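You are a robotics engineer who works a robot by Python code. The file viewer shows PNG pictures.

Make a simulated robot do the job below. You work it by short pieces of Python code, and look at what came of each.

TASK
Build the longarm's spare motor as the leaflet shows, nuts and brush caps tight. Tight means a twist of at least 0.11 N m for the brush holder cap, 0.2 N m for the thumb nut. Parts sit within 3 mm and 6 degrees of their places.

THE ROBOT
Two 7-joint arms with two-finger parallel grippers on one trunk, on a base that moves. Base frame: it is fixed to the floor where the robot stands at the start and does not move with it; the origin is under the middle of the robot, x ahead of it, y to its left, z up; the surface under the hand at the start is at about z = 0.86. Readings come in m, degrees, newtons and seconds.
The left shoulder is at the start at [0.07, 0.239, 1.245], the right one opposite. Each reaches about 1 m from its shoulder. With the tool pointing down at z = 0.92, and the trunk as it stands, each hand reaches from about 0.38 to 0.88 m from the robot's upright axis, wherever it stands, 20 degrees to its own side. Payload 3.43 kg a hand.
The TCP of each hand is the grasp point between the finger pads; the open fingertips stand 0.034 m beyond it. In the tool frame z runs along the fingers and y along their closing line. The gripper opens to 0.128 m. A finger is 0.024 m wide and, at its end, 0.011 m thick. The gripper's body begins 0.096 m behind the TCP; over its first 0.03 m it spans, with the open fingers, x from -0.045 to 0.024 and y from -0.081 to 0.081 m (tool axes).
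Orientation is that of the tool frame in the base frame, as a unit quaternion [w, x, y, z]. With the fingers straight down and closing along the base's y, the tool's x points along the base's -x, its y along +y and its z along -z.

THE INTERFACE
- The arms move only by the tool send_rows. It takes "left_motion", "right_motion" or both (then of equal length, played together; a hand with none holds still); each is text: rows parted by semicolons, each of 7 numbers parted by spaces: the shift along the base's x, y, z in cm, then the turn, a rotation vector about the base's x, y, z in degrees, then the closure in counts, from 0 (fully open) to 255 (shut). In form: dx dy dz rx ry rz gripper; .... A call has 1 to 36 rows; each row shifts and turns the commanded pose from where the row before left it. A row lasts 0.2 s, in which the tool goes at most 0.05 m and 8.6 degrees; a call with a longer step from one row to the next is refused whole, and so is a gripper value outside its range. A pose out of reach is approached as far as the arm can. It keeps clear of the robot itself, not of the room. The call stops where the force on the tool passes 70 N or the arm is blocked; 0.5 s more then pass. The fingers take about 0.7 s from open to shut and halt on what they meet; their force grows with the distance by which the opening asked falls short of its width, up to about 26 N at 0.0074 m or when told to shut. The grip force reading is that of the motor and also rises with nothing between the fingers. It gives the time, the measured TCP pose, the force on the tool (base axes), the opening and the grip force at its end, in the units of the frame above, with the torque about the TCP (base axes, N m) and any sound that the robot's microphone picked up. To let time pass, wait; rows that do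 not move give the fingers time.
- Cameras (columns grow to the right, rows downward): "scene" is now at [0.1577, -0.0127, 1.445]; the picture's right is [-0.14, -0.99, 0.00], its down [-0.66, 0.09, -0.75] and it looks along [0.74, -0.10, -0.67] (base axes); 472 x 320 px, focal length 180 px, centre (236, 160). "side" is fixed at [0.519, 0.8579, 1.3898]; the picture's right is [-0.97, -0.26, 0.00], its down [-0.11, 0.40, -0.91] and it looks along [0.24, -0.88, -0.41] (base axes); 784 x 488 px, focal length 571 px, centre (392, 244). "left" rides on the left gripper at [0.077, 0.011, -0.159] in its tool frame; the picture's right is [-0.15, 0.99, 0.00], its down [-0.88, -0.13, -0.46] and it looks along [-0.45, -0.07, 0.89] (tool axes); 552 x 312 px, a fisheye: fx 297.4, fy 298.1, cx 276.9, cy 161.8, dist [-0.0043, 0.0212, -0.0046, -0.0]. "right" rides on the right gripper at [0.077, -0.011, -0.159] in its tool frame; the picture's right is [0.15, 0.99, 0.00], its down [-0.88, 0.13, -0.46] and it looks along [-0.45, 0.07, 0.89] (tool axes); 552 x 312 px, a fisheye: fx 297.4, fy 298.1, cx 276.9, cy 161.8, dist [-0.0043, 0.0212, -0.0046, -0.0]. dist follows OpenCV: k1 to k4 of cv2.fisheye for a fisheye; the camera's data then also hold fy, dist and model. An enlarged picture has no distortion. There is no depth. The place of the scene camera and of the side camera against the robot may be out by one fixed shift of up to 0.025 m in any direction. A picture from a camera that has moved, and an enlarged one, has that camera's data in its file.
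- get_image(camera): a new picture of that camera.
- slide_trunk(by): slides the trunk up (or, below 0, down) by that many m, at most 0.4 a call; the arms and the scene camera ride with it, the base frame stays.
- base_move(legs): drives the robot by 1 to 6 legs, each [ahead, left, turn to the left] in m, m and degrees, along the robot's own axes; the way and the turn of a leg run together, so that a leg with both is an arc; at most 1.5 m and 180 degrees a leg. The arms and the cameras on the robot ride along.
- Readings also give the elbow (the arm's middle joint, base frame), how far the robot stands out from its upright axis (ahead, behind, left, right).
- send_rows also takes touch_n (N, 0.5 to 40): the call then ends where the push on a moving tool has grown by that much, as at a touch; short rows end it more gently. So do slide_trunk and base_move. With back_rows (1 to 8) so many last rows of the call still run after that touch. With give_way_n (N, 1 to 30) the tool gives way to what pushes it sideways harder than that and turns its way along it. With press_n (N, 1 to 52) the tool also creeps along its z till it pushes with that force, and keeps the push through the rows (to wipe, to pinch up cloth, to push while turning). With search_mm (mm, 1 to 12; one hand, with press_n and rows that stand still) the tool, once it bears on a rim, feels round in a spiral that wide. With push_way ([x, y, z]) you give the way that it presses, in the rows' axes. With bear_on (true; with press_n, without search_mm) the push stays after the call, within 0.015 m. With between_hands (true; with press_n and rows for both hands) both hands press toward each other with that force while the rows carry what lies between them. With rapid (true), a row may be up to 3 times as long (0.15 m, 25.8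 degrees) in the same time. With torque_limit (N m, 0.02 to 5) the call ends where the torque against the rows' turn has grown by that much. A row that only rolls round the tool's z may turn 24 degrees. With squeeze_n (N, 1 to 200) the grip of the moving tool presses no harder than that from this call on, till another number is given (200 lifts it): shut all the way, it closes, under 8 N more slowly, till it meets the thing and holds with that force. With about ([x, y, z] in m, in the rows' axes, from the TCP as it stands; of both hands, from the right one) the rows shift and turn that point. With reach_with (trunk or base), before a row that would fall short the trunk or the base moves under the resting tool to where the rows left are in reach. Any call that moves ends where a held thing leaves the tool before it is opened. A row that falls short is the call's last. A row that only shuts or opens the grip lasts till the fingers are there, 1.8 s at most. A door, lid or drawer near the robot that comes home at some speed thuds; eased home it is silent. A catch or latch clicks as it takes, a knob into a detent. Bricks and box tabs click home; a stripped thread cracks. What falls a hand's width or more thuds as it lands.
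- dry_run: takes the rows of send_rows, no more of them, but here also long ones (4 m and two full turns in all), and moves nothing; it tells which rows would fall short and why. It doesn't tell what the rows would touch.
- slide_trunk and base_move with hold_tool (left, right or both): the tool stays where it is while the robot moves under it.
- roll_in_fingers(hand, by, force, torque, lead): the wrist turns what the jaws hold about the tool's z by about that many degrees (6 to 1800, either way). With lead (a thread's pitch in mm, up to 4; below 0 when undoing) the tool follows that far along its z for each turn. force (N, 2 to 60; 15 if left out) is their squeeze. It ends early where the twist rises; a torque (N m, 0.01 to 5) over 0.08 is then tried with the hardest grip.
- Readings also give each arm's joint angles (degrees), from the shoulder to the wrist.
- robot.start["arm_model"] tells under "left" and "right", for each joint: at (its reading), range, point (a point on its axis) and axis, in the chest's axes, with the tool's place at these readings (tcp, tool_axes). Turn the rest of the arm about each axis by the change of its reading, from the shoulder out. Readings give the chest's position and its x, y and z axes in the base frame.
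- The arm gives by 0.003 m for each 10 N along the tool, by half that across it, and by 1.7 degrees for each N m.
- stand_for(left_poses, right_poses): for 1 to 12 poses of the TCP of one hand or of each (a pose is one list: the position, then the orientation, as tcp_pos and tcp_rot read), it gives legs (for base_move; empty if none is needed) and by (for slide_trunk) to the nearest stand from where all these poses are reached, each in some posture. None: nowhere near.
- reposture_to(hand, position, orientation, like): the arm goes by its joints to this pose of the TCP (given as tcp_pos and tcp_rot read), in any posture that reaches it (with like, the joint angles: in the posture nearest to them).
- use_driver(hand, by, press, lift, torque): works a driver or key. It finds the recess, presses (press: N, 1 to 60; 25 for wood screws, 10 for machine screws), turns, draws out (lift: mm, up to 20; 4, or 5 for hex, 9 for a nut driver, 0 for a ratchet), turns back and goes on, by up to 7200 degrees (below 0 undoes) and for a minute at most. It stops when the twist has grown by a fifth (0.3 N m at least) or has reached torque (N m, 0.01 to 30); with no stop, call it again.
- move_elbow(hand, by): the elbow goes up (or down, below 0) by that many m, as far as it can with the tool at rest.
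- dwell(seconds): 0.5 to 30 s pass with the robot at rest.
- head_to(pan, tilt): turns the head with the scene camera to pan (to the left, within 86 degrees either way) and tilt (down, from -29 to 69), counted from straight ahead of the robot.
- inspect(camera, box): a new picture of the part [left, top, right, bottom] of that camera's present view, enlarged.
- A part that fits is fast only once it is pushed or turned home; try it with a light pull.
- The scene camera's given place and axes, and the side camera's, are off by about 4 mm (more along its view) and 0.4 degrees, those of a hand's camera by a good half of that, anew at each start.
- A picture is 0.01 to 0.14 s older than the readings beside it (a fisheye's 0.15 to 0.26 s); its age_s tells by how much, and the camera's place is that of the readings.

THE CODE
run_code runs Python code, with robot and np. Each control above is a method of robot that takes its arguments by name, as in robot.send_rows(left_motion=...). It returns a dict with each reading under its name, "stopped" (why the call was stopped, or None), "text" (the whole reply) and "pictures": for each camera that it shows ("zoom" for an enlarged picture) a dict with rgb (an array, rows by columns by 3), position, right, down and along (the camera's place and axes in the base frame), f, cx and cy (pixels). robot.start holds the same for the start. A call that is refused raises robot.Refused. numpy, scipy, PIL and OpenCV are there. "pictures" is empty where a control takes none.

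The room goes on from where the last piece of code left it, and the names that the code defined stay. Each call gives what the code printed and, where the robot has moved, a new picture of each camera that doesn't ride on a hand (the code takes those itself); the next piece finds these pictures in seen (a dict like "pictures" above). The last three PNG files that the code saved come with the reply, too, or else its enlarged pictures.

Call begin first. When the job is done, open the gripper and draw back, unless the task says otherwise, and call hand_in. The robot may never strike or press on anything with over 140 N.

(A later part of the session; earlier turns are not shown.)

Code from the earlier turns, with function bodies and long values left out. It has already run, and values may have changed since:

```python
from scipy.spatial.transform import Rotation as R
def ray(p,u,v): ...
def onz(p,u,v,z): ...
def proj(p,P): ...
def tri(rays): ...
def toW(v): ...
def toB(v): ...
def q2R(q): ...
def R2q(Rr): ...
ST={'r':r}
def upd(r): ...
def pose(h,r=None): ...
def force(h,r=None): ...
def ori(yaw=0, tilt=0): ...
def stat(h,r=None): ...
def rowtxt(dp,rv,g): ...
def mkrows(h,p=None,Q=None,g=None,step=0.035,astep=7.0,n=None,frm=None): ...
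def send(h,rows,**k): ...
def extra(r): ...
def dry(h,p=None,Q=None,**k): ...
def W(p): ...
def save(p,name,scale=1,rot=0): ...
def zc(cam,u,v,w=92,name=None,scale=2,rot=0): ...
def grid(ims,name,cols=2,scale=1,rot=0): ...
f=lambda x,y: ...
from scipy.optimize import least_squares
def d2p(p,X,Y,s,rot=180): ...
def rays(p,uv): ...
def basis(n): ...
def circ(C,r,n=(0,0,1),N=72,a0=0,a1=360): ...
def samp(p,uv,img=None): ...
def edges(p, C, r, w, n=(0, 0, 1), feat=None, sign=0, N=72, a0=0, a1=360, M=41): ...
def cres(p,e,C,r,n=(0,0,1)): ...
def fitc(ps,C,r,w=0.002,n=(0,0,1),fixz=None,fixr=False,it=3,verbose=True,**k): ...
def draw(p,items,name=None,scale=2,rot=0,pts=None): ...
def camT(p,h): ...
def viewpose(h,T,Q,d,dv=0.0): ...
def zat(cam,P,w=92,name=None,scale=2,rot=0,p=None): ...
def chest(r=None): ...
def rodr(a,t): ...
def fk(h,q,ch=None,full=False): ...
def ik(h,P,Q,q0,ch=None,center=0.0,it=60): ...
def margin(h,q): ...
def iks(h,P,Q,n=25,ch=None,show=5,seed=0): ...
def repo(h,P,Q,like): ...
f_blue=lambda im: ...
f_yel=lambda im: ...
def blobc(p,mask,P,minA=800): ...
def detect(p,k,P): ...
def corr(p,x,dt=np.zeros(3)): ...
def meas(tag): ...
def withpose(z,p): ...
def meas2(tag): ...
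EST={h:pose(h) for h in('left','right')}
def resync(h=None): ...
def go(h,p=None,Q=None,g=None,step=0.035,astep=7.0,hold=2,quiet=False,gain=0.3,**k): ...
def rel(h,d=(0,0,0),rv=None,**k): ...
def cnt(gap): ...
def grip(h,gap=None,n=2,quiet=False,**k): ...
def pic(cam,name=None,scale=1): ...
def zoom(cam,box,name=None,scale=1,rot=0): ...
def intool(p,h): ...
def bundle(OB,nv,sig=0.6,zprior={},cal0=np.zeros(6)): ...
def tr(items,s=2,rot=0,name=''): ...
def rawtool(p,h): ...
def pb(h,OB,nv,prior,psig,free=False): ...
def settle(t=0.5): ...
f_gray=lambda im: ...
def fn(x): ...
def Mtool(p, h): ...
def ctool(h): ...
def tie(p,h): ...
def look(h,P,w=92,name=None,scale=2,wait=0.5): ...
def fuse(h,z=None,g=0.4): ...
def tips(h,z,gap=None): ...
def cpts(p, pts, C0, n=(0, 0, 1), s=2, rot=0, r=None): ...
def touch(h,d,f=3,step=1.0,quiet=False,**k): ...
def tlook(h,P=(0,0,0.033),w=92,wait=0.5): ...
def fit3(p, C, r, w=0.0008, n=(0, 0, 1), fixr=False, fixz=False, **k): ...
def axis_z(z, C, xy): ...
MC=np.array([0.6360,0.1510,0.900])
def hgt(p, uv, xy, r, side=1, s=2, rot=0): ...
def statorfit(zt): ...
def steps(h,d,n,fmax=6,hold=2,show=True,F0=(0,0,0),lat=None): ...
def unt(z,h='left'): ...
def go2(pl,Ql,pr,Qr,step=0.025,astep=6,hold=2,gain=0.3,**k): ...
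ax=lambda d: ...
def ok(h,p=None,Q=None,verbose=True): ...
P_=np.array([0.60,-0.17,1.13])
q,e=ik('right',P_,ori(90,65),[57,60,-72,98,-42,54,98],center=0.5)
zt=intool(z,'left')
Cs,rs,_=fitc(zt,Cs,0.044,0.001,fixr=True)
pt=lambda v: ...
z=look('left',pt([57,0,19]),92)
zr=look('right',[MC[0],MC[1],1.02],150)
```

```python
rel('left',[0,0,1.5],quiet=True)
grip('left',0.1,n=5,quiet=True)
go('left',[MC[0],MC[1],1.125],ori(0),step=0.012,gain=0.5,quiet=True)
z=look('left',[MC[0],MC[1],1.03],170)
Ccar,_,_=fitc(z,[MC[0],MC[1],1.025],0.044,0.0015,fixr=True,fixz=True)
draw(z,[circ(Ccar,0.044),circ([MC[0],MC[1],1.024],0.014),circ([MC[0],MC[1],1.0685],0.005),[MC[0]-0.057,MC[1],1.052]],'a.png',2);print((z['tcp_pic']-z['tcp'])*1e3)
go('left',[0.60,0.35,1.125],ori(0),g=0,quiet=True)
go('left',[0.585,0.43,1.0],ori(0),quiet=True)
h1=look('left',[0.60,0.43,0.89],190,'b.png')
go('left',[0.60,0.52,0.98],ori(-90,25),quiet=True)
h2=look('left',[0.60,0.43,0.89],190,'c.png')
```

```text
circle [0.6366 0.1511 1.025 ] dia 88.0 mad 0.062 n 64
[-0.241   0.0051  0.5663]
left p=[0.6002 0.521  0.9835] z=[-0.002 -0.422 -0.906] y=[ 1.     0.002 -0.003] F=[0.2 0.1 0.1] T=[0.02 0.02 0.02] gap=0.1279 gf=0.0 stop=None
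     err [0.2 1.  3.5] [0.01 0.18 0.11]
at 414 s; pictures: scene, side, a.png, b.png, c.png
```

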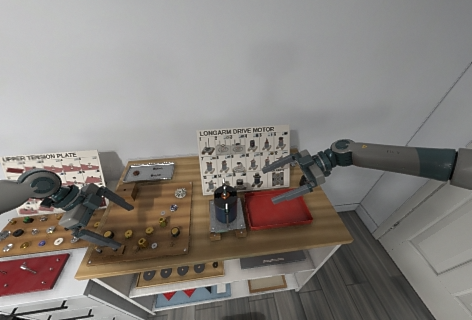

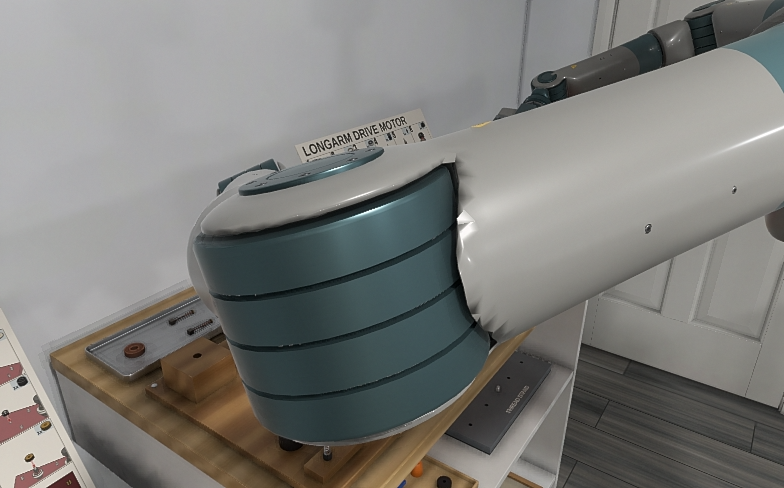

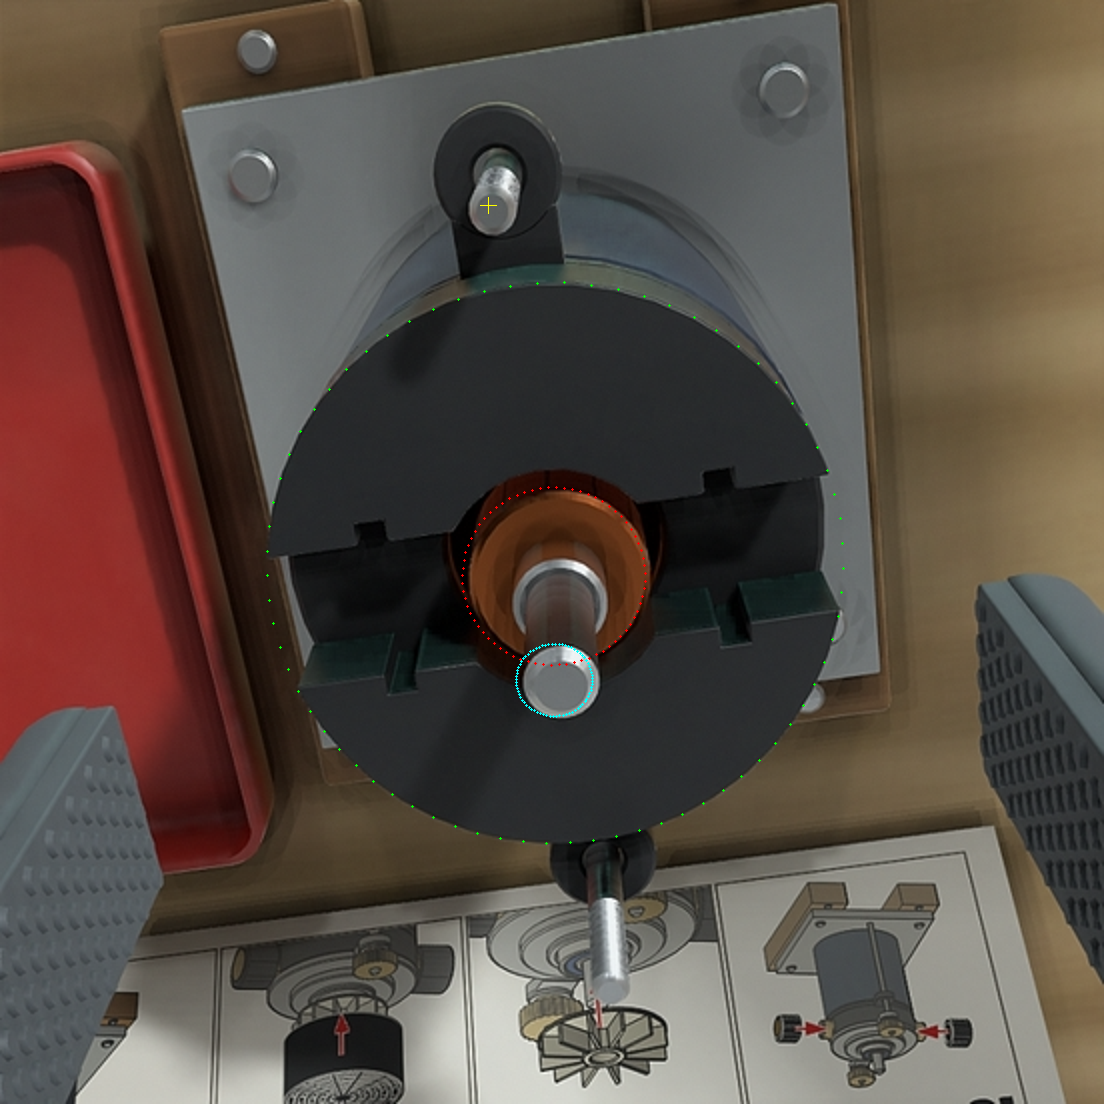

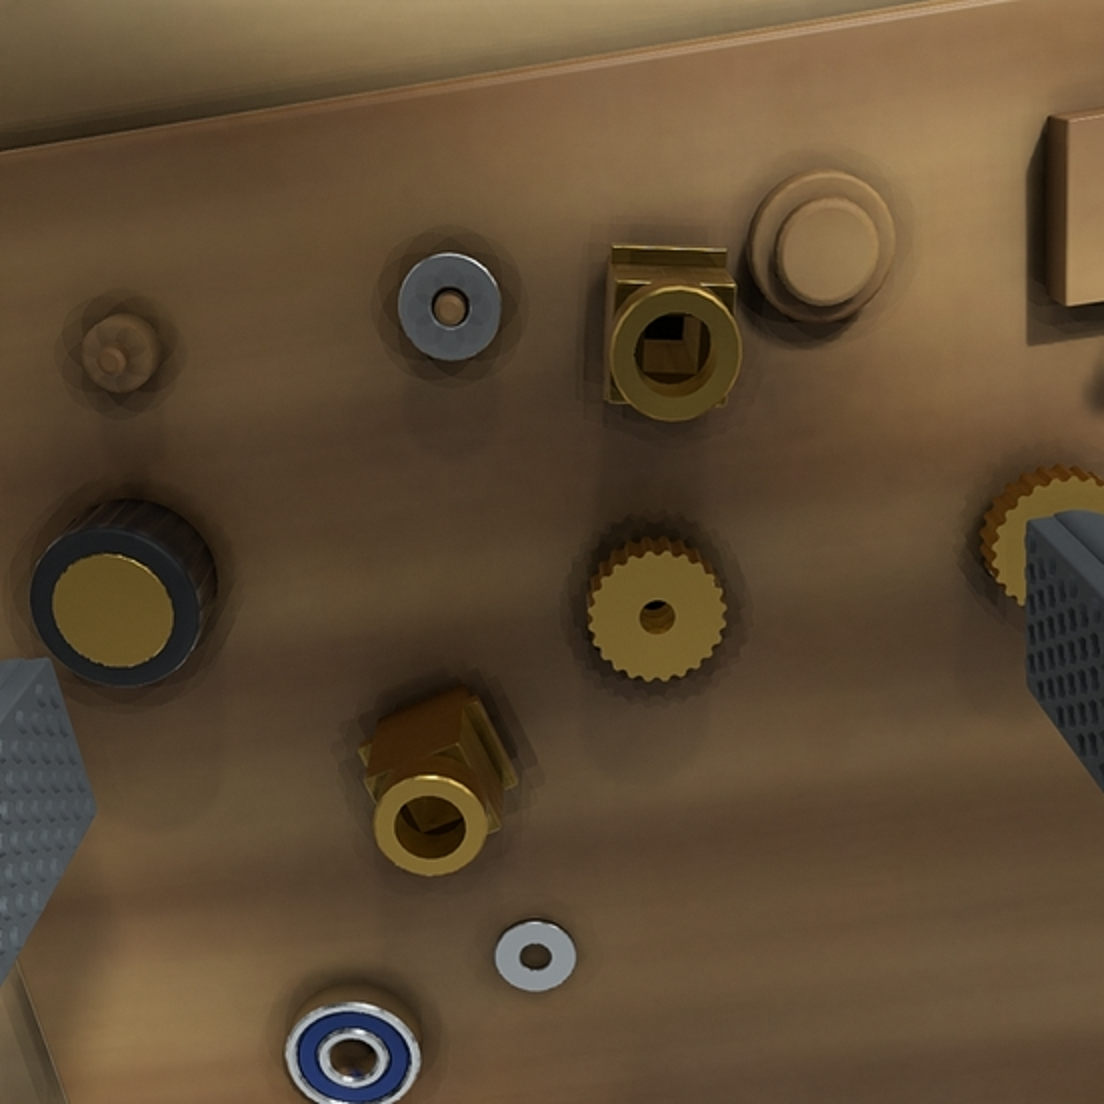

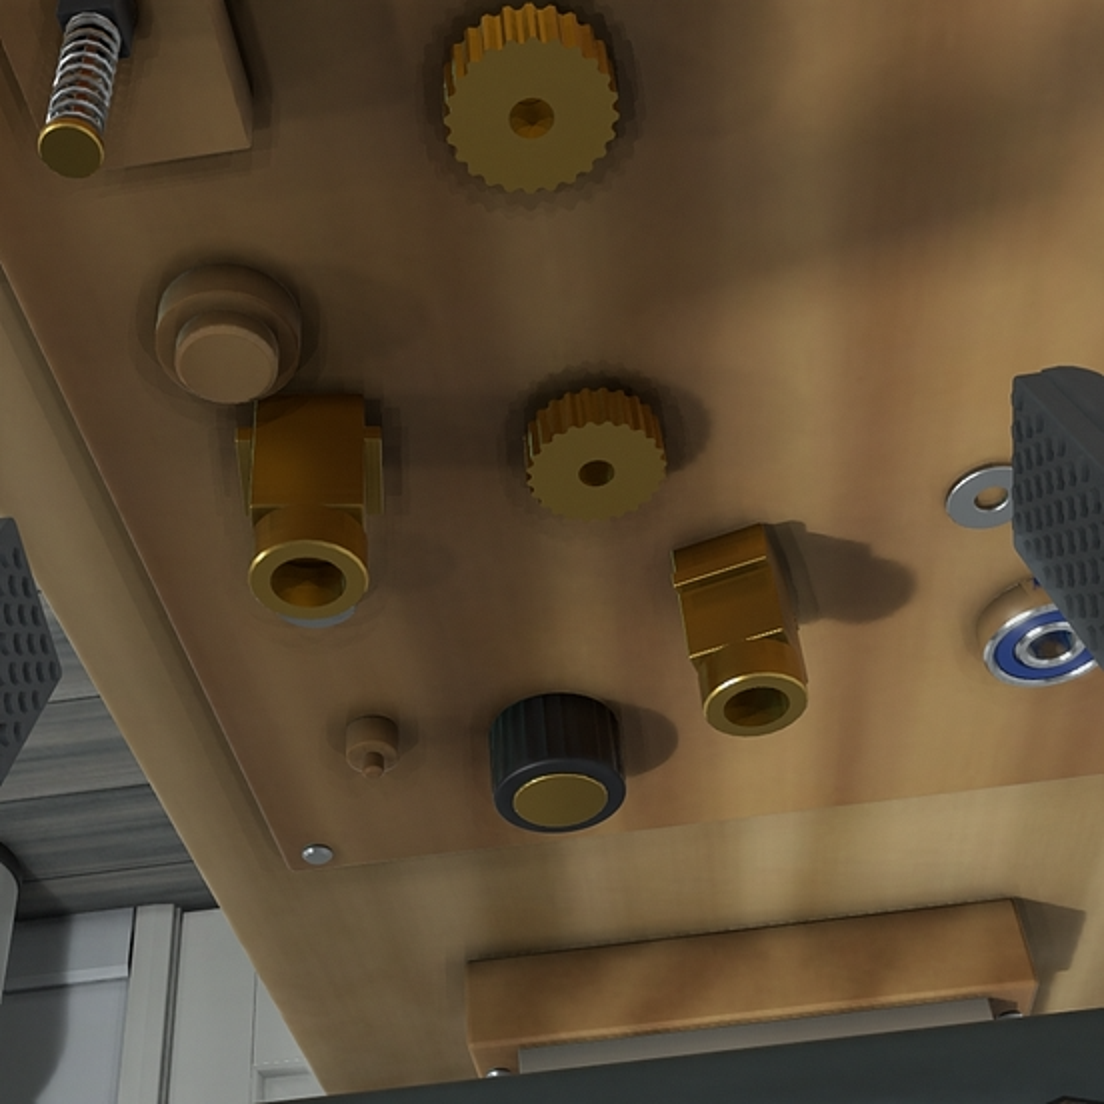

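```python
for z_ in(h1,h2): print((z_['tcp_pic']-z_['tcp'])*1e3)
HA=tr([(h1,(676,352)),(h2,(309,579))],name='hA top');HB=tr([(h1,(431,826)),(h2,(755,704))],name='hB top')
cpts(h1,[(610,352),(742,352),(676,284),(676,420)],HA[2]-0.0005);cpts(h1,[(637,350),(712,350),(675,313)],HA[2])
for n,a,b in[('hA body top NL',(735,283),(252,506)),('hA rib NL top',(726,249),(238,444)),('hB body top NL',(460,742),(690,656)),('hB rib N',(478,702),(673,586)),('hB rib F',(517,784),(768,559))]:
    tr([(h1,a),(h2,b)],name=n)
for n,uv in[('A foot L',(257,400)),('A foot R',(364,394)),('B foot N',(672,551)),('B foot F',(763,524))]: print(n,onz(h2,*d2p(h2,*uv,2,0),0.872)*1e3)
print(ST['r']['left_joint angles'])
for Q_ in(ori(90,-90),ori(-90,90)):
    print('left');iks('left',[0.636,0.235,1.015],Q_,n=30)
print('right');iks('right',[0.636,0.067,1.015],ori(-90,-90),n=30);
```

```text
[ 1.0809  0.4377 -0.6482]
[0.2134 0.9296 1.1017]
hA top [558.7 456.  907.6] [0.84 0.84]
hB top [636.9 402.6 907.7] [0.25 0.25]
pts circle [558.26 456.35 907.09] dia 21.18 res [-0.04 -0.04  0.04  0.04]
pts circle [557.88 456.1  907.59] dia 11.97 res [ 0. -0. -0.]
hA body top NL [551.  467.1 899. ] [0.88 0.88]
hA rib NL top [547.9 467.6 883.6] [0.89 0.89]
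hB body top NL [625.1 409.6 899. ] [0.57 0.57]
hB rib N [624.  412.7 883.1] [0.3 0.3]
hB rib F [643.  417.5 883.1] [0.58 0.58]
A foot L [551.5094 466.6426 872.    ]
A foot R [571.0726 464.5663 872.    ]
B foot N [625.2778 410.6165 872.    ]
B foot F [644.2648 415.2837 872.    ]
[69.6, 66.2, -87.0, 106.9, 98.1, -61.8, -55.5]
left
   [ 29.  32. -44.  88. -48.  55. -89.] margin 55.0 elbow [0.35 0.64 1.03]
   [ 22.  22. -25.  88. 115. -68. 100.] margin 45.0 elbow [0.32 0.59 0.99]
   [  77.   36. -125.   88. -143.  -50.   28.] margin 21.0 elbow [0.49 0.67 1.25]
left
   [ 42.  39. -67.  88. -25.  46.  75.] margin 56.0 elbow [0.39 0.68 1.1 ]
   [ 21.  19. -20.  88. 111. -72. -78.] margin 42.0 elbow [0.31 0.57 0.98]
   [  70.   39. -112.   88. -156.  -46. -142.] margin 8.0 elbow [0.46 0.68 1.21]
right
   [ 27.  39. -39.  86. -43.  64. -93.] margin 51.0 elbow [ 0.32 -0.3   1.05]
   [ 20.  28. -18.  86. 120. -76.  98.] margin 39.0 elbow [ 0.3  -0.24  1.  ]
   [  77.   45. -125.   86. -151.  -58.   34.] margin 13.0 elbow [ 0.45 -0.32  1.25]
at 414 s; pictures: none, as the robot has not moved
```

```python
def selfmotion(h,P,Q,q0,ch=None,n=14,d=8):
    out=[]
    for sgn in(-1,1):
        q=np.array(q0,float);prev=None
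        for i in range(n):
            p,M,pts,axs=fk(h,q,ch,True);J=np.r_[np.cross(axs,p-pts).T,axs.T];v=np.linalg.svd(J)[2][-1]
            v=v*np.sign(v@prev) if prev is not None else v*np.sign(v[2])*sgn;prev=v
            q,e=ik(h,np.asarray(P,float),Q,q+v*d*2,ch)
            if e>1e-3 or margin(h,q).min()<1: break
            out.append(q.copy())
    out.sort(key=lambda q:q[2])
    for q in out[::2]: print('  ',q.round(0),'m',margin(h,q).min().round(0),'elbow',fk(h,q,ch,True)[2][3].round(2))
c,A=chest();print(c,ST['r']['trunk travel left (down, up)'])
for dz in(0,0.1):
    ch=(c+[0,0,dz],A);print('dz',dz)
    for q0 in([22,22,-25,88,115,-68,100],[29,32,-44,88,-48,55,-89]):
        q,e=ik('left',np.array([0.636,0.235,1.015]),ori(90,-90),q0,ch);print(' family',q.round(0));selfmotion('left',[0.636,0.235,1.015],ori(90,-90),q,ch,n=10)
```

```text
[0.0763 0.197  1.3472] [-0.824, 0.116]
dz 0
 family [ 22.  22. -25.  88. 115. -68. 100.]
   [ 44.  40. -71.  88. 159. -45.  72.] m 5.0 elbow [0.39 0.69 1.11]
   [ 34.  35. -53.  88. 141. -51.  85.] m 23.0 elbow [0.36 0.66 1.06]
   [ 25.  28. -34.  88. 123. -61.  96.] m 41.0 elbow [0.33 0.62 1.01]
   [ 18.   9.  -7.  88. 100. -84. 106.] m 31.0 elbow [0.3  0.5  0.96]
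   [  19.   -4.   11.   88.   85. -101.  106.] m 14.0 elbow [0.31 0.41 0.95]
 family [ 30.  32. -44.  88. -48.  55. -89.]
   [  81.   33. -134.   88.   46.   54. -157.] m 13.0 elbow [0.51 0.65 1.27]
   [  72.   39. -115.   88.   27.   47. -145.] m 27.0 elbow [0.47 0.68 1.22]
   [  61.   41.  -98.   88.    8.   43. -130.] m 42.0 elbow [0.44 0.69 1.18]
   [  50.   41.  -80.   88.  -11.   44. -116.] m 56.0 elbow [0.41 0.69 1.13]
   [  39.   38.  -62.   88.  -30.   47. -101.] m 56.0 elbow [0.38 0.68 1.08]
   [ 25.  28. -35.  88. -57.  61. -84.] m 51.0 elbow [0.33 0.62 1.01]
   [ 20.  16. -16.  88. -73.  75. -77.] m 39.0 elbow [0.31 0.55 0.97]
   [ 18.   3.   2.  88. -87.  92. -73.] m 23.0 elbow [0.3  0.46 0.95]
   [  20.  -11.   20.   88. -102.  109.  -75.] m 6.0 elbow [0.32 0.37 0.96]
dz 0.1
 family [ 21.  18. -25.  72. 116. -73.  85.]
   [ 36.  32. -64.  72. 153. -55.  66.] m 11.0 elbow [0.37 0.64 1.15]
   [ 27.  27. -45.  72. 134. -62.  77.] m 30.0 elbow [0.34 0.61 1.11]
   [ 19.  13. -16.  72. 107. -80.  88.] m 35.0 elbow [0.3  0.52 1.06]
   [ 17.   1.   4.  72.  90. -94.  90.] m 21.0 elbow [0.3  0.45 1.05]
   [  20.  -10.   23.   72.   73. -108.   88.] m 7.0 elbow [0.32 0.37 1.06]
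 family [  26.   26.  -43.   72.  -47.   63. -102.]
   [  72.   25. -140.   72.   50.   64. -161.] m 7.0 elbow [0.51 0.6  1.3 ]
   [  64.   31. -120.   72.   31.   57. -151.] m 21.0 elbow [0.48 0.63 1.27]
   [  55.   34. -101.   72.   11.   53. -139.] m 33.0 elbow [0.44 0.65 1.23]
   [  45.   34.  -82.   72.   -8.   52. -126.] m 46.0 elbow [0.41 0.65 1.19]
   [  35.   32.  -63.   72.  -28.   56. -113.] m 55.0 elbow [0.37 0.64 1.15]
   [ 23.  22. -34.  72. -56.  68. -98.] m 45.0 elbow [0.32 0.58 1.09]
   [ 18.  12. -14.  72. -74.  81. -92.] m 34.0 elbow [0.3  0.52 1.06]
   [ 17.   0.   5.  72. -91.  95. -90.] m 20.0 elbow [0.3  0.44 1.05]
   [  20.  -11.   24.   72. -109.  109.  -93.] m 6.0 elbow [0.32 0.37 1.06]
at 414 s; pictures: none, as the robot has not moved
```

```python
go('left',[0.58,0.48,1.0],ori(-30,0),quiet=True)
r=upd(robot.slide_trunk(by=0.09));resync();stat('left');stat('right')
QA=ori(84)
assert ok('left',[0.558,0.456,0.98],QA)
go('left',[0.558,0.456,0.98],QA,g=cnt(0.032),quiet=True,gain=0.5)
go('left',[0.558,0.456,0.950],QA,step=0.01,gain=0.5);print(ST['r']['left_joint angles'])
z=look('left',[0.558,0.456,0.895],92)
Cn,rn,_=fitc(z,[0.558,0.456,0.9075],0.0105,0.002)
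draw(z,[circ(Cn,rn)]+tips('left',z),'a.png',2);print((Cn-z['tcp'])*1e3,(z['tcp_pic']-z['tcp'])*1e3)
```

```text
left p=[0.5795 0.48   1.0892] z=[-0.002  0.004 -1.   ] y=[0.499 0.867 0.003] F=[-0.4 -0.3  0.3] T=[-0.    0.03 -0.02] gap=0.1279 gf=0.0 stop=None
right p=[ 0.6369 -0.0285  1.1609] z=[-0.001  0.883 -0.469] y=[-1.     0.001  0.005] F=[-0.5  0.2 -0.2] T=[ 0.02 -0.05 -0.02] gap=0.128 gf=0.0 stop=None
  >> left joints allow a turn about the tool's z of: [340.0, -30.0]
left p=[0.5574 0.4548 0.9506] z=[ 0.005  0.006 -1.   ] y=[-0.995  0.102 -0.004] F=[ 0.3 -0.3  0.1] T=[-0.02 -0.02  0.  ] gap=0.0327 gf=0.1 stop=None
     err [-0.6 -1.2  0.6] [ 0.36 -0.28  0.17]
[58.3, 49.7, -89.0, 113.6, 60.9, -77.6, 151.0]
circle [0.5572 0.4545 0.9075] dia 21.89 mad 0.188 n 53
[ -0.4994  -0.8651 -42.8   ] [-0.9694 -0.4838 -0.784 ]
at 424 s; pictures: scene, side, a.png
```

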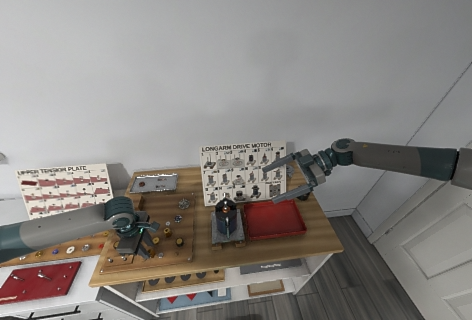

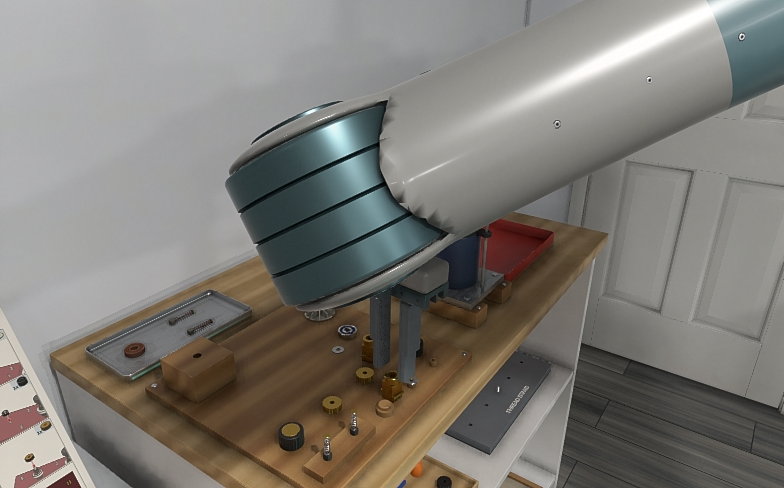

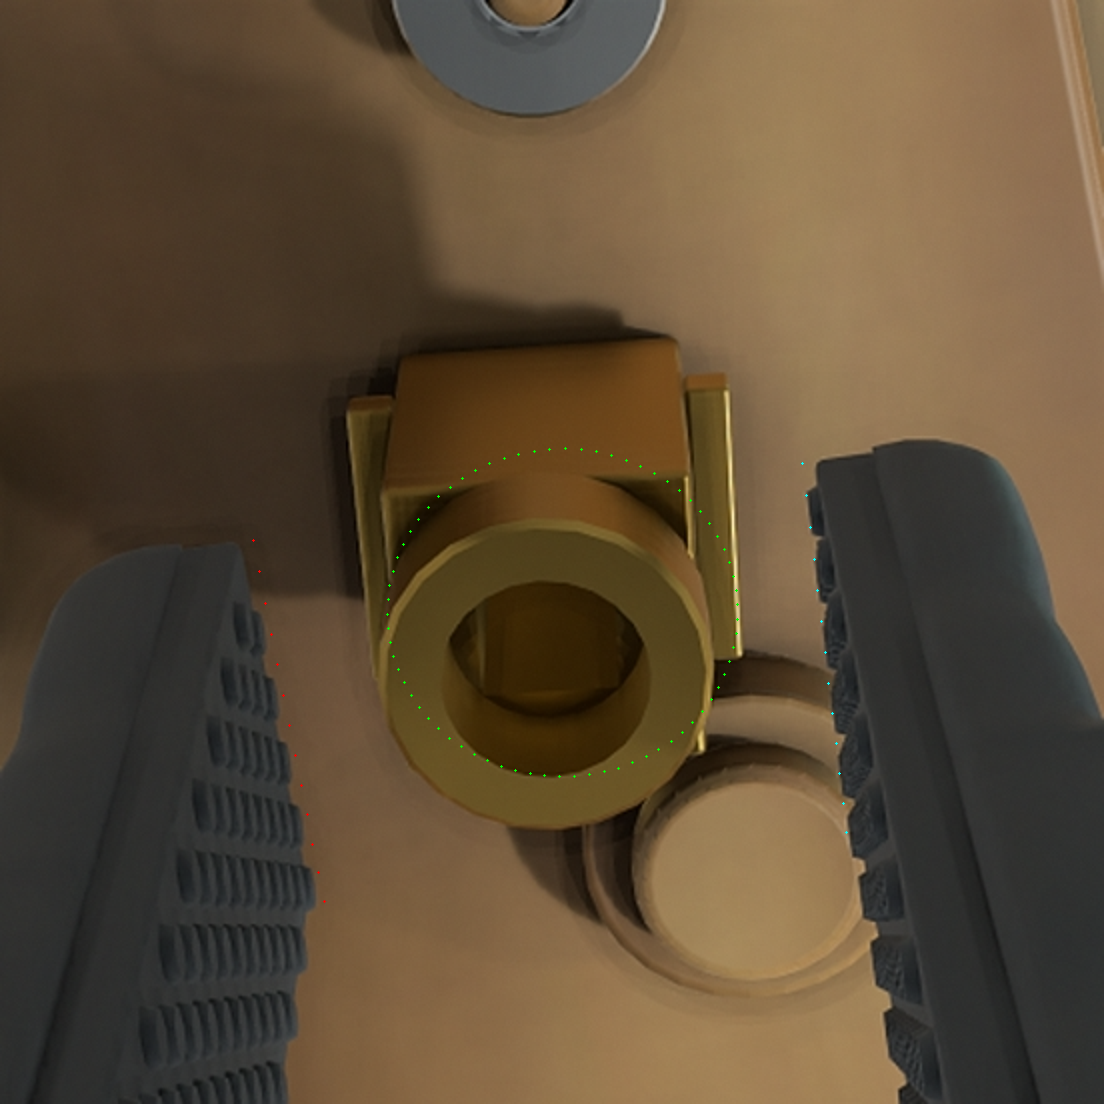

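```python
HA=tr([(unt(h1),(676,352)),(unt(h2),(309,579)),(unt(z),(547,674))],name='hA top')
tr([(unt(h2),(309,579)),(unt(z),(547,674))],name='hA top')
def oz(p,uv,zz,s=2,rot=0): return onz(p,*d2p(p,*uv,s,rot),zz)
def edge(p,a,b,zz,name=''):
    A,B=oz(p,a,zz),oz(p,b,zz);d=B-A;print(name,(A*1e3).round(2),(B*1e3).round(2),'len',(np.linalg.norm(d)*1e3).round(2),'ang',np.degrees(np.arctan2(d[1],d[0])).round(2));return A,B
A,B=edge(z,(402,355),(678,338),0.872,'foot')
for zz in(0.899,0.901,0.903): edge(z,(384,490),(688,474),zz,'body top')
edge(z,(727,391),(741,656),0.8833,'rib R');edge(z,(348,411),(374,676),0.8833,'rib L');edge(z,(348,411),(727,391),0.8833,'rib span')
for zz in(0.909,0.911,0.913): cpts(z,[(380,674),(713,674),(547,519),(547,829)],zz)
```

```text
hA top [558.8 456.6 908.6] [0.09 0.93 0.86]
hA top [558.8 456.6 908.6] [0.89 0.89]
foot [566.85 446.11 872.  ] [547.6  449.67 872.  ] len 19.58 ang 169.52
body top [566.99 446.58 899.  ] [547.88 450.28 899.  ] len 19.46 ang 169.06
body top [566.71 445.92 901.  ] [547.78 449.58 901.  ] len 19.28 ang 169.06
body top [566.43 445.27 903.  ] [547.69 448.89 903.  ] len 19.09 ang 169.06
rib R [544.74 450.63 883.3 ] [548.08 469.71 883.3 ] len 19.37 ang 80.09
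rib L [570.05 445.72 883.3 ] [573.55 464.88 883.3 ] len 19.48 ang 79.67
rib span [570.05 445.72 883.3 ] [544.74 450.63 883.3 ] len 25.78 ang 169.02
pts circle [559.01 457.65 909.  ] dia 20.88 res [-0.02 -0.02  0.02  0.02]
pts circle [558.8  456.84 911.  ] dia 20.67 res [-0.02 -0.02  0.02  0.02]
pts circle [558.59 456.04 913.  ] dia 20.46 res [-0.02 -0.02  0.02  0.02]
at 424 s; pictures: none, as the robot has not moved
```

```python
QA=ori(79.4)
go('left',[0.559,0.45765,0.9345],QA,step=0.005,gain=0)
z=look('left',[0.559,0.4577,0.9],92)
Cn,rn,_=fitc(z,[0.559,0.45765,0.9088],0.0104,0.0012);d=(Cn-z['tcp'])*1e3;print(d,(z['tcp_pic']-z['tcp'])*1e3)
draw(z,[circ(Cn,rn)]+tips('left',z),'a.png',2)
if 0.3<np.hypot(*d[:2])<2: rel('left',[d[0],d[1],0],quiet=True)
grip('left',None,n=4,squeeze_n=22)
rel('left',[0,0,25],step=0.005)
zt=tlook('left',[0,0,0.04],92);save(zt,'b.png',2)
```

```text
>> left joints allow a turn about the tool's z of: [330.0, -30.0]
left p=[0.5607 0.4592 0.9342] z=[-0.005  0.004 -1.   ] y=[-0.983  0.185  0.005] F=[ 0.  -0.1 -0.3] T=[-0.    0.01  0.01] gap=0.0327 gf=0.0 stop=None
     err [ 1.7  1.5 -0.3] [ 0.22  0.26 -0.07]
circle [0.5582 0.4566 0.9088] dia 20.89 mad 0.032 n 73
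[ -0.8504  -1.0858 -25.7   ] [ 0.948  -0.3078 -0.254 ]
  >> left joints allow a turn about the tool's z of: [330.0, -30.0]
left p=[0.5589 0.4562 0.9347] z=[ 0.003  0.    -1.   ] y=[-0.983  0.182 -0.003] F=[-0.1 -0.   0.1] T=[-0.    0.04  0.02] gap=0.0197 gf=20.5 stop=None
  >> left joints allow a turn about the tool's z of: [330.0, -30.0]
left p=[0.5579 0.4581 0.9604] z=[ 0.003  0.    -1.   ] y=[-0.983  0.182 -0.003] F=[-0.3  0.6 -0.4] T=[ 0.01 -0.03 -0.01] gap=0.0197 gf=20.9 stop=None
     err [-0.3  1.6  0.9] [ 0.01 -0.16  0.09]
at 430 s; pictures: scene, side, a.png, b.png
```

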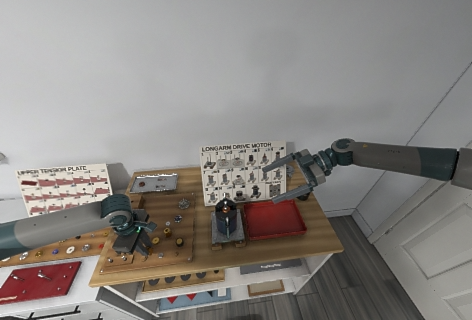

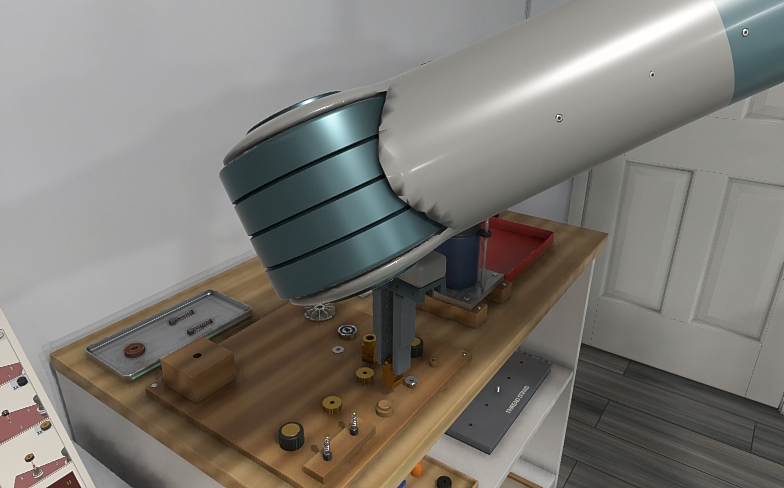

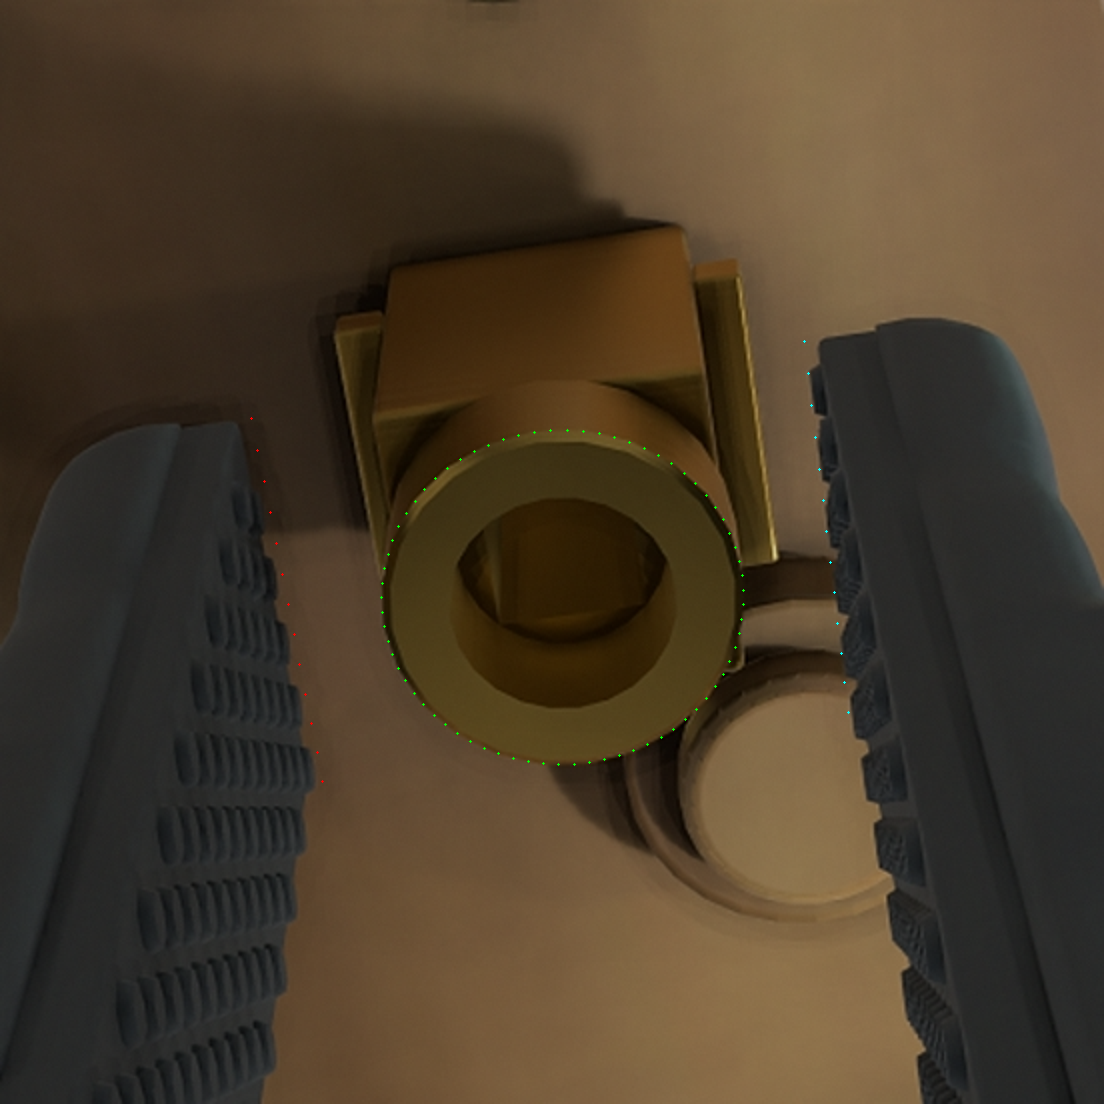

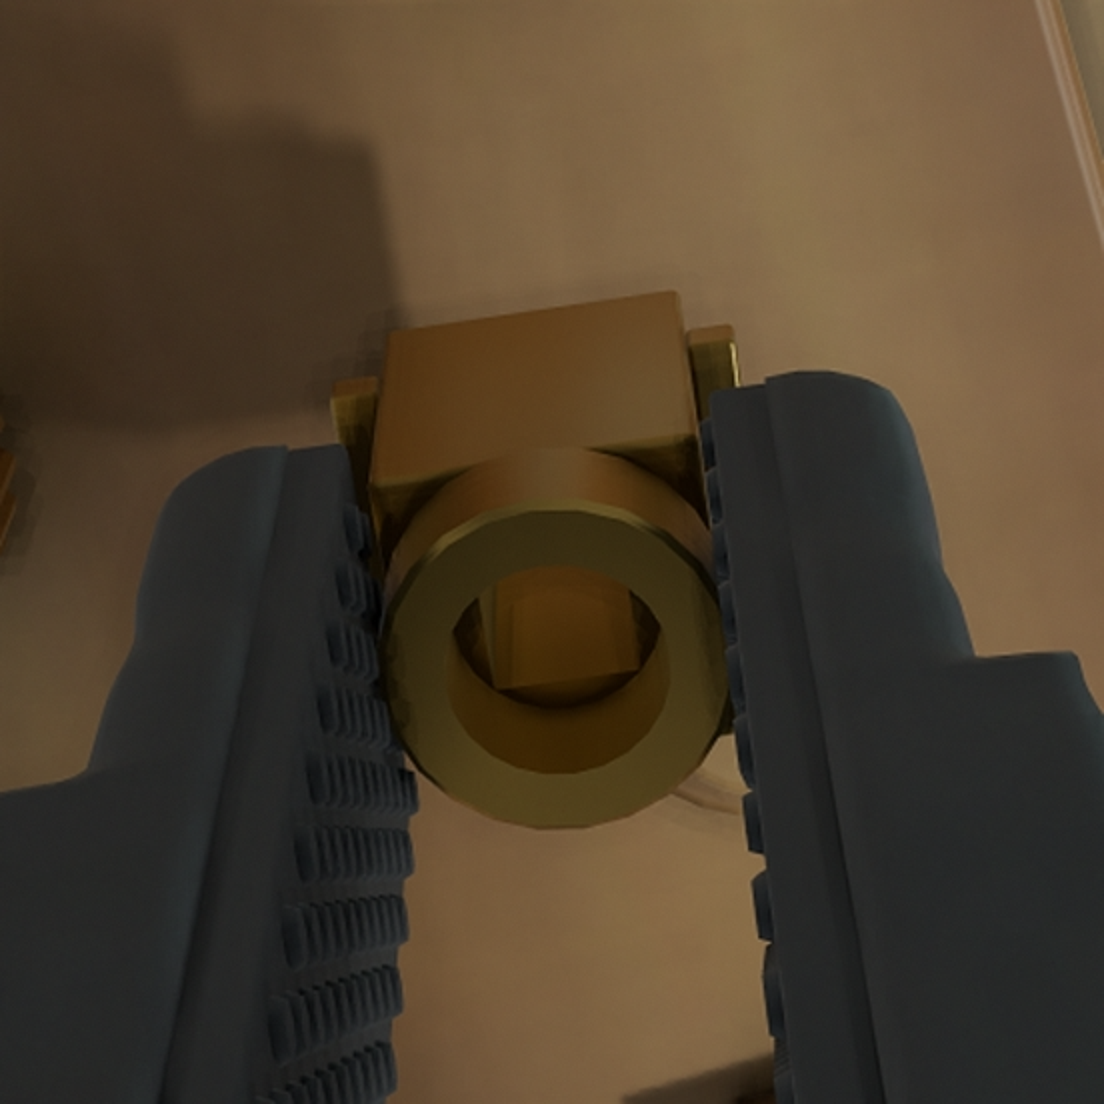

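```python
def pnp(items,T0,R0=None,prior=(3,3),name=''):
    # items: (picture, model point mm, display uv, scale, rot)
    R0=R0 or R.identity()
    def un(x): return np.asarray(T0)+x[:3]*1e-3,R.from_rotvec(x[3:],degrees=True)*R0
    def fn(x):
        t,Q=un(x);res=[]
        for p,m,uv,s,rot in items: res+=list((proj(p,t+Q.apply(np.array(m)*1e-3))-np.array(d2p(p,*uv,s,rot)))/1.0)
        return np.r_[res,x[:3]/prior[0],x[3:]/prior[1]]
    s=least_squares(fn,np.zeros(6));t,Q=un(s.x)
    print(name,'t',(t*1e3).round(2),'rot',s.x[3:].round(2),'rms px',np.sqrt(np.mean(s.fun[:-6]**2)).round(2));return t,Q
def seg(a,b,n=10): return np.linspace(np.array(a,float),np.array(b,float),n)
def holder_model():
    P=[circ([0,0,0.3],10.45,N=36),circ([0,0,0],6.2,N=24)]
    for zz in(10,37):
        for s in(-1,1): P+=[seg([s*10,-10,zz],[s*10,10,zz]),seg([-10,s*10,zz],[10,s*10,zz])]
    for s in(-1,1):
        P+=[seg([10,s*10,10],[10,s*10,37]),seg([-10,s*13,25.7],[10,s*13,25.7]),seg([10,s*13,25.7],[10,s*10,25.7],4),seg([10,s*13,28.7],[10,s*10,28.7],4)]
    return np.vstack(P)*1e-3
HM=holder_model()
Cn,rn,_=fitc(zt,[0,0,0.0257],0.01045,0.001,fixr=True)
its=[(zt,m,uv,2,0) for m,uv in[((9.8,-9.8,37),(390,333)),((9.8,9.8,37),(678,291)),((9.8,-9.8,10),(372,484)),((9.8,9.8,10),(700,435)),((9.8,-12.9,25.7),(332,398)),((9.8,12.9,25.7),(736,341)),((0,0,0),(559,671))]]
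Ht,HQ=pnp(its,[0,0,0.0255],prior=(1,2))
draw(zt,[Ht+HQ.apply(HM)],'a.png',2)
go('left',[0.58,0.40,1.08],ori(90,0),quiet=True)
print(ok('left',[0.62,0.32,1.09],ori(90,-90)))
dry('right',[0.57,0.10,1.16],ori(10,-5));
```

```text
circle [-0.0004 -0.      0.0255] dia 20.9 mad 0.042 n 70
 t [-1.04  0.03 25.88] rot [ 0.34  0.77 -0.09] rms px 0.95
True
right hand would fall short: row 6, 7, 8, 9, 10, 11, 12 (row 6: joint 3, 7 at its end (1 is at the shoulder); short by 0.013 m and 9.0 degrees; another posture of the arm reaches the last pose; with reach_with the robot looks for a place from which the rows are in reach)
at 431 s; pictures: scene, side, a.png
```

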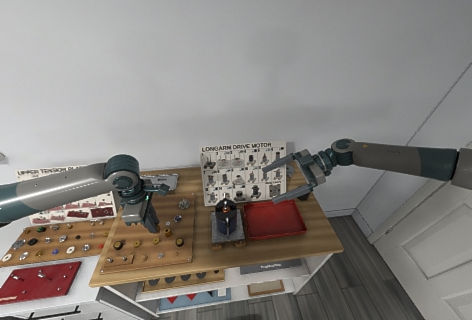

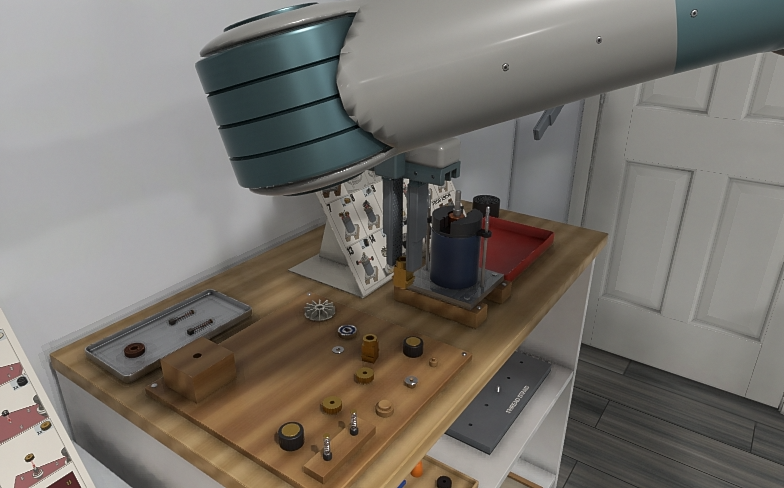

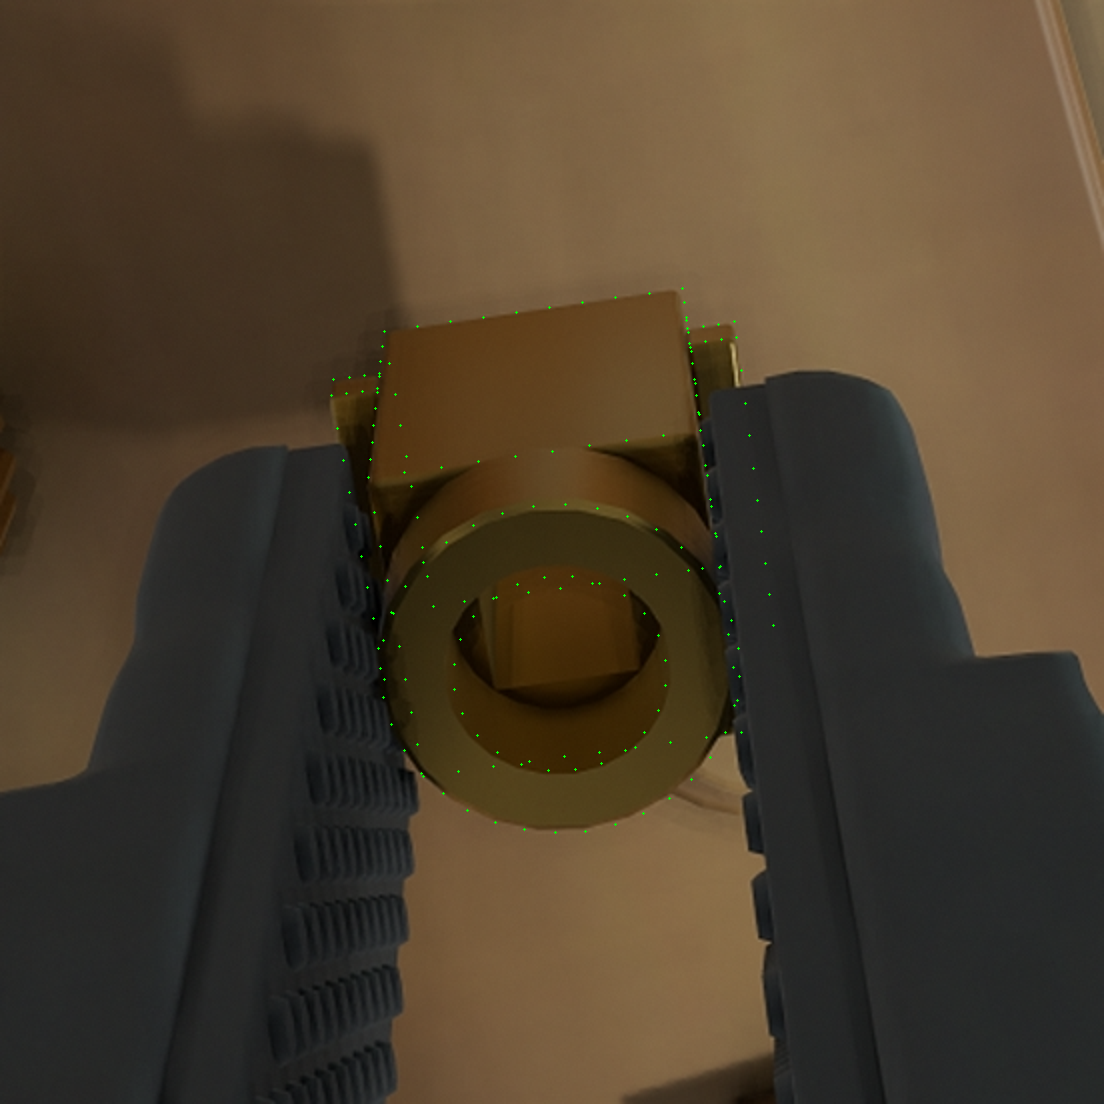

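```python
QL=ori(90,-90)
go('left',[0.62,0.32,1.09],QL,astep=5)
print(ST['r']['left_joint angles'],toW(ST['r']['left_elbow']))
assert ok('right',[0.61,0.0,1.17],ori(55,-10))
go('right',[0.61,0.0,1.17],ori(55,-10),quiet=True)
assert ok('right',[0.61,0.15,1.135],ori(55,-10))
go('right',[0.61,0.15,1.135],ori(55,-10),gain=0.5)
zt=tlook('left',[0,0,0.04],92);draw(zt,[Ht+HQ.apply(HM)],'a.png',2)
zr=look('right',[MC[0],MC[1]+0.02,1.025],110,'b.png',wait=0)
print(ok('left',[0.636,0.2303,1.045],QL))
```

```text
>> left joints allow a turn about the tool's z of: [270.0, -100.0]
left p=[0.6195 0.319  1.0896] z=[-0.007 -1.     0.004] y=[-1.     0.007  0.001] F=[ 0.3  0.6 -0.5] T=[0.05 0.01 0.  ] gap=0.0197 gf=20.1 stop=None
     err [-0.5 -1.  -0.4] [-0.25  0.07 -0.39]
[28.3, 41.8, -45.6, 87.8, 142.9, -59.9, 82.3] [0.3149 0.7059 1.1494]
DRY: right hand would fall short: row 10, 11, 12 (row 10: joint 3, 7 at its end (1 is at the shoulder); short by 0.004 m and 6.0 degrees; another posture of the arm reaches the last pose; with reach_with the robot looks for a place from which the rows are in reach)
Traceback (most recent call last):
  File "code75", line 5, in <module>
    assert ok('right',[0.61,0.0,1.17],ori(55,-10))
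           ~~^^^^^^^^^^^^^^^^^^^^^^^^^^^^^^^^^^^^^
AssertionError
at 436 s; pictures: scene, side
```

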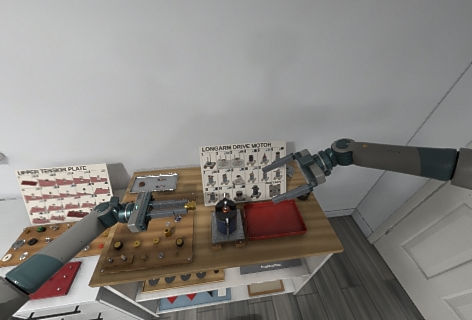

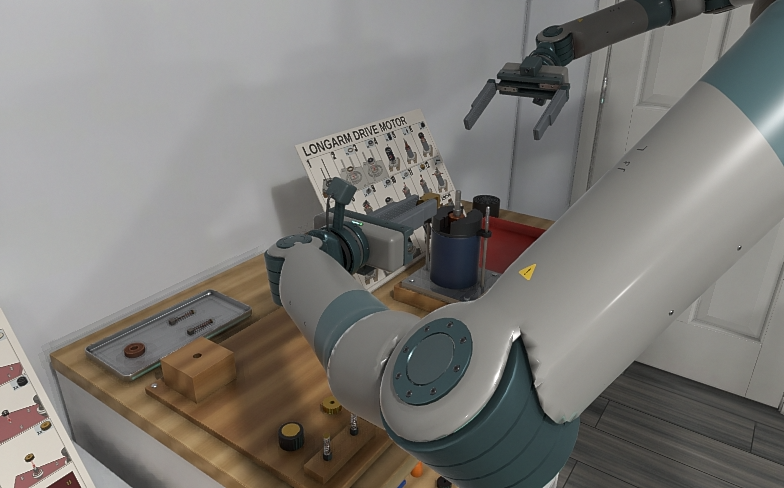

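```python
Qv=ori(180,-10)
assert ok('right',[0.64,0.0,1.17],Qv)
go('right',[0.64,0.0,1.17],Qv,quiet=True)
assert ok('right',[0.655,0.165,1.14],Qv)
go('right',[0.655,0.165,1.14],Qv,gain=0.5);print(ST['r']['right_joint angles'])
zt=tlook('left',[0,0,0.04],92);draw(zt,[Ht+HQ.apply(HM)],'a.png',2)
zr=look('right',[MC[0],MC[1]+0.02,1.025],110,'b.png',wait=0)
print(ok('left',[0.636,0.2303,1.045],QL))
```

```text
>> right joints allow a turn about the tool's z of: [80.0, -260.0]
right p=[0.6518 0.1647 1.1406] z=[ 0.174  0.    -0.985] y=[ 0.002 -1.    -0.   ] F=[ 0.1  0.2 -0.1] T=[-0.01 -0.04 -0.01] gap=0.128 gf=0.1 stop=None
     err [-3.2 -0.3  0.6] [ 0.01 -0.02  0.11]
[103.1, 17.2, -116.7, 107.4, -95.4, 64.4, 90.8]
True
at 443 s; pictures: scene, side, a.png, b.png
```

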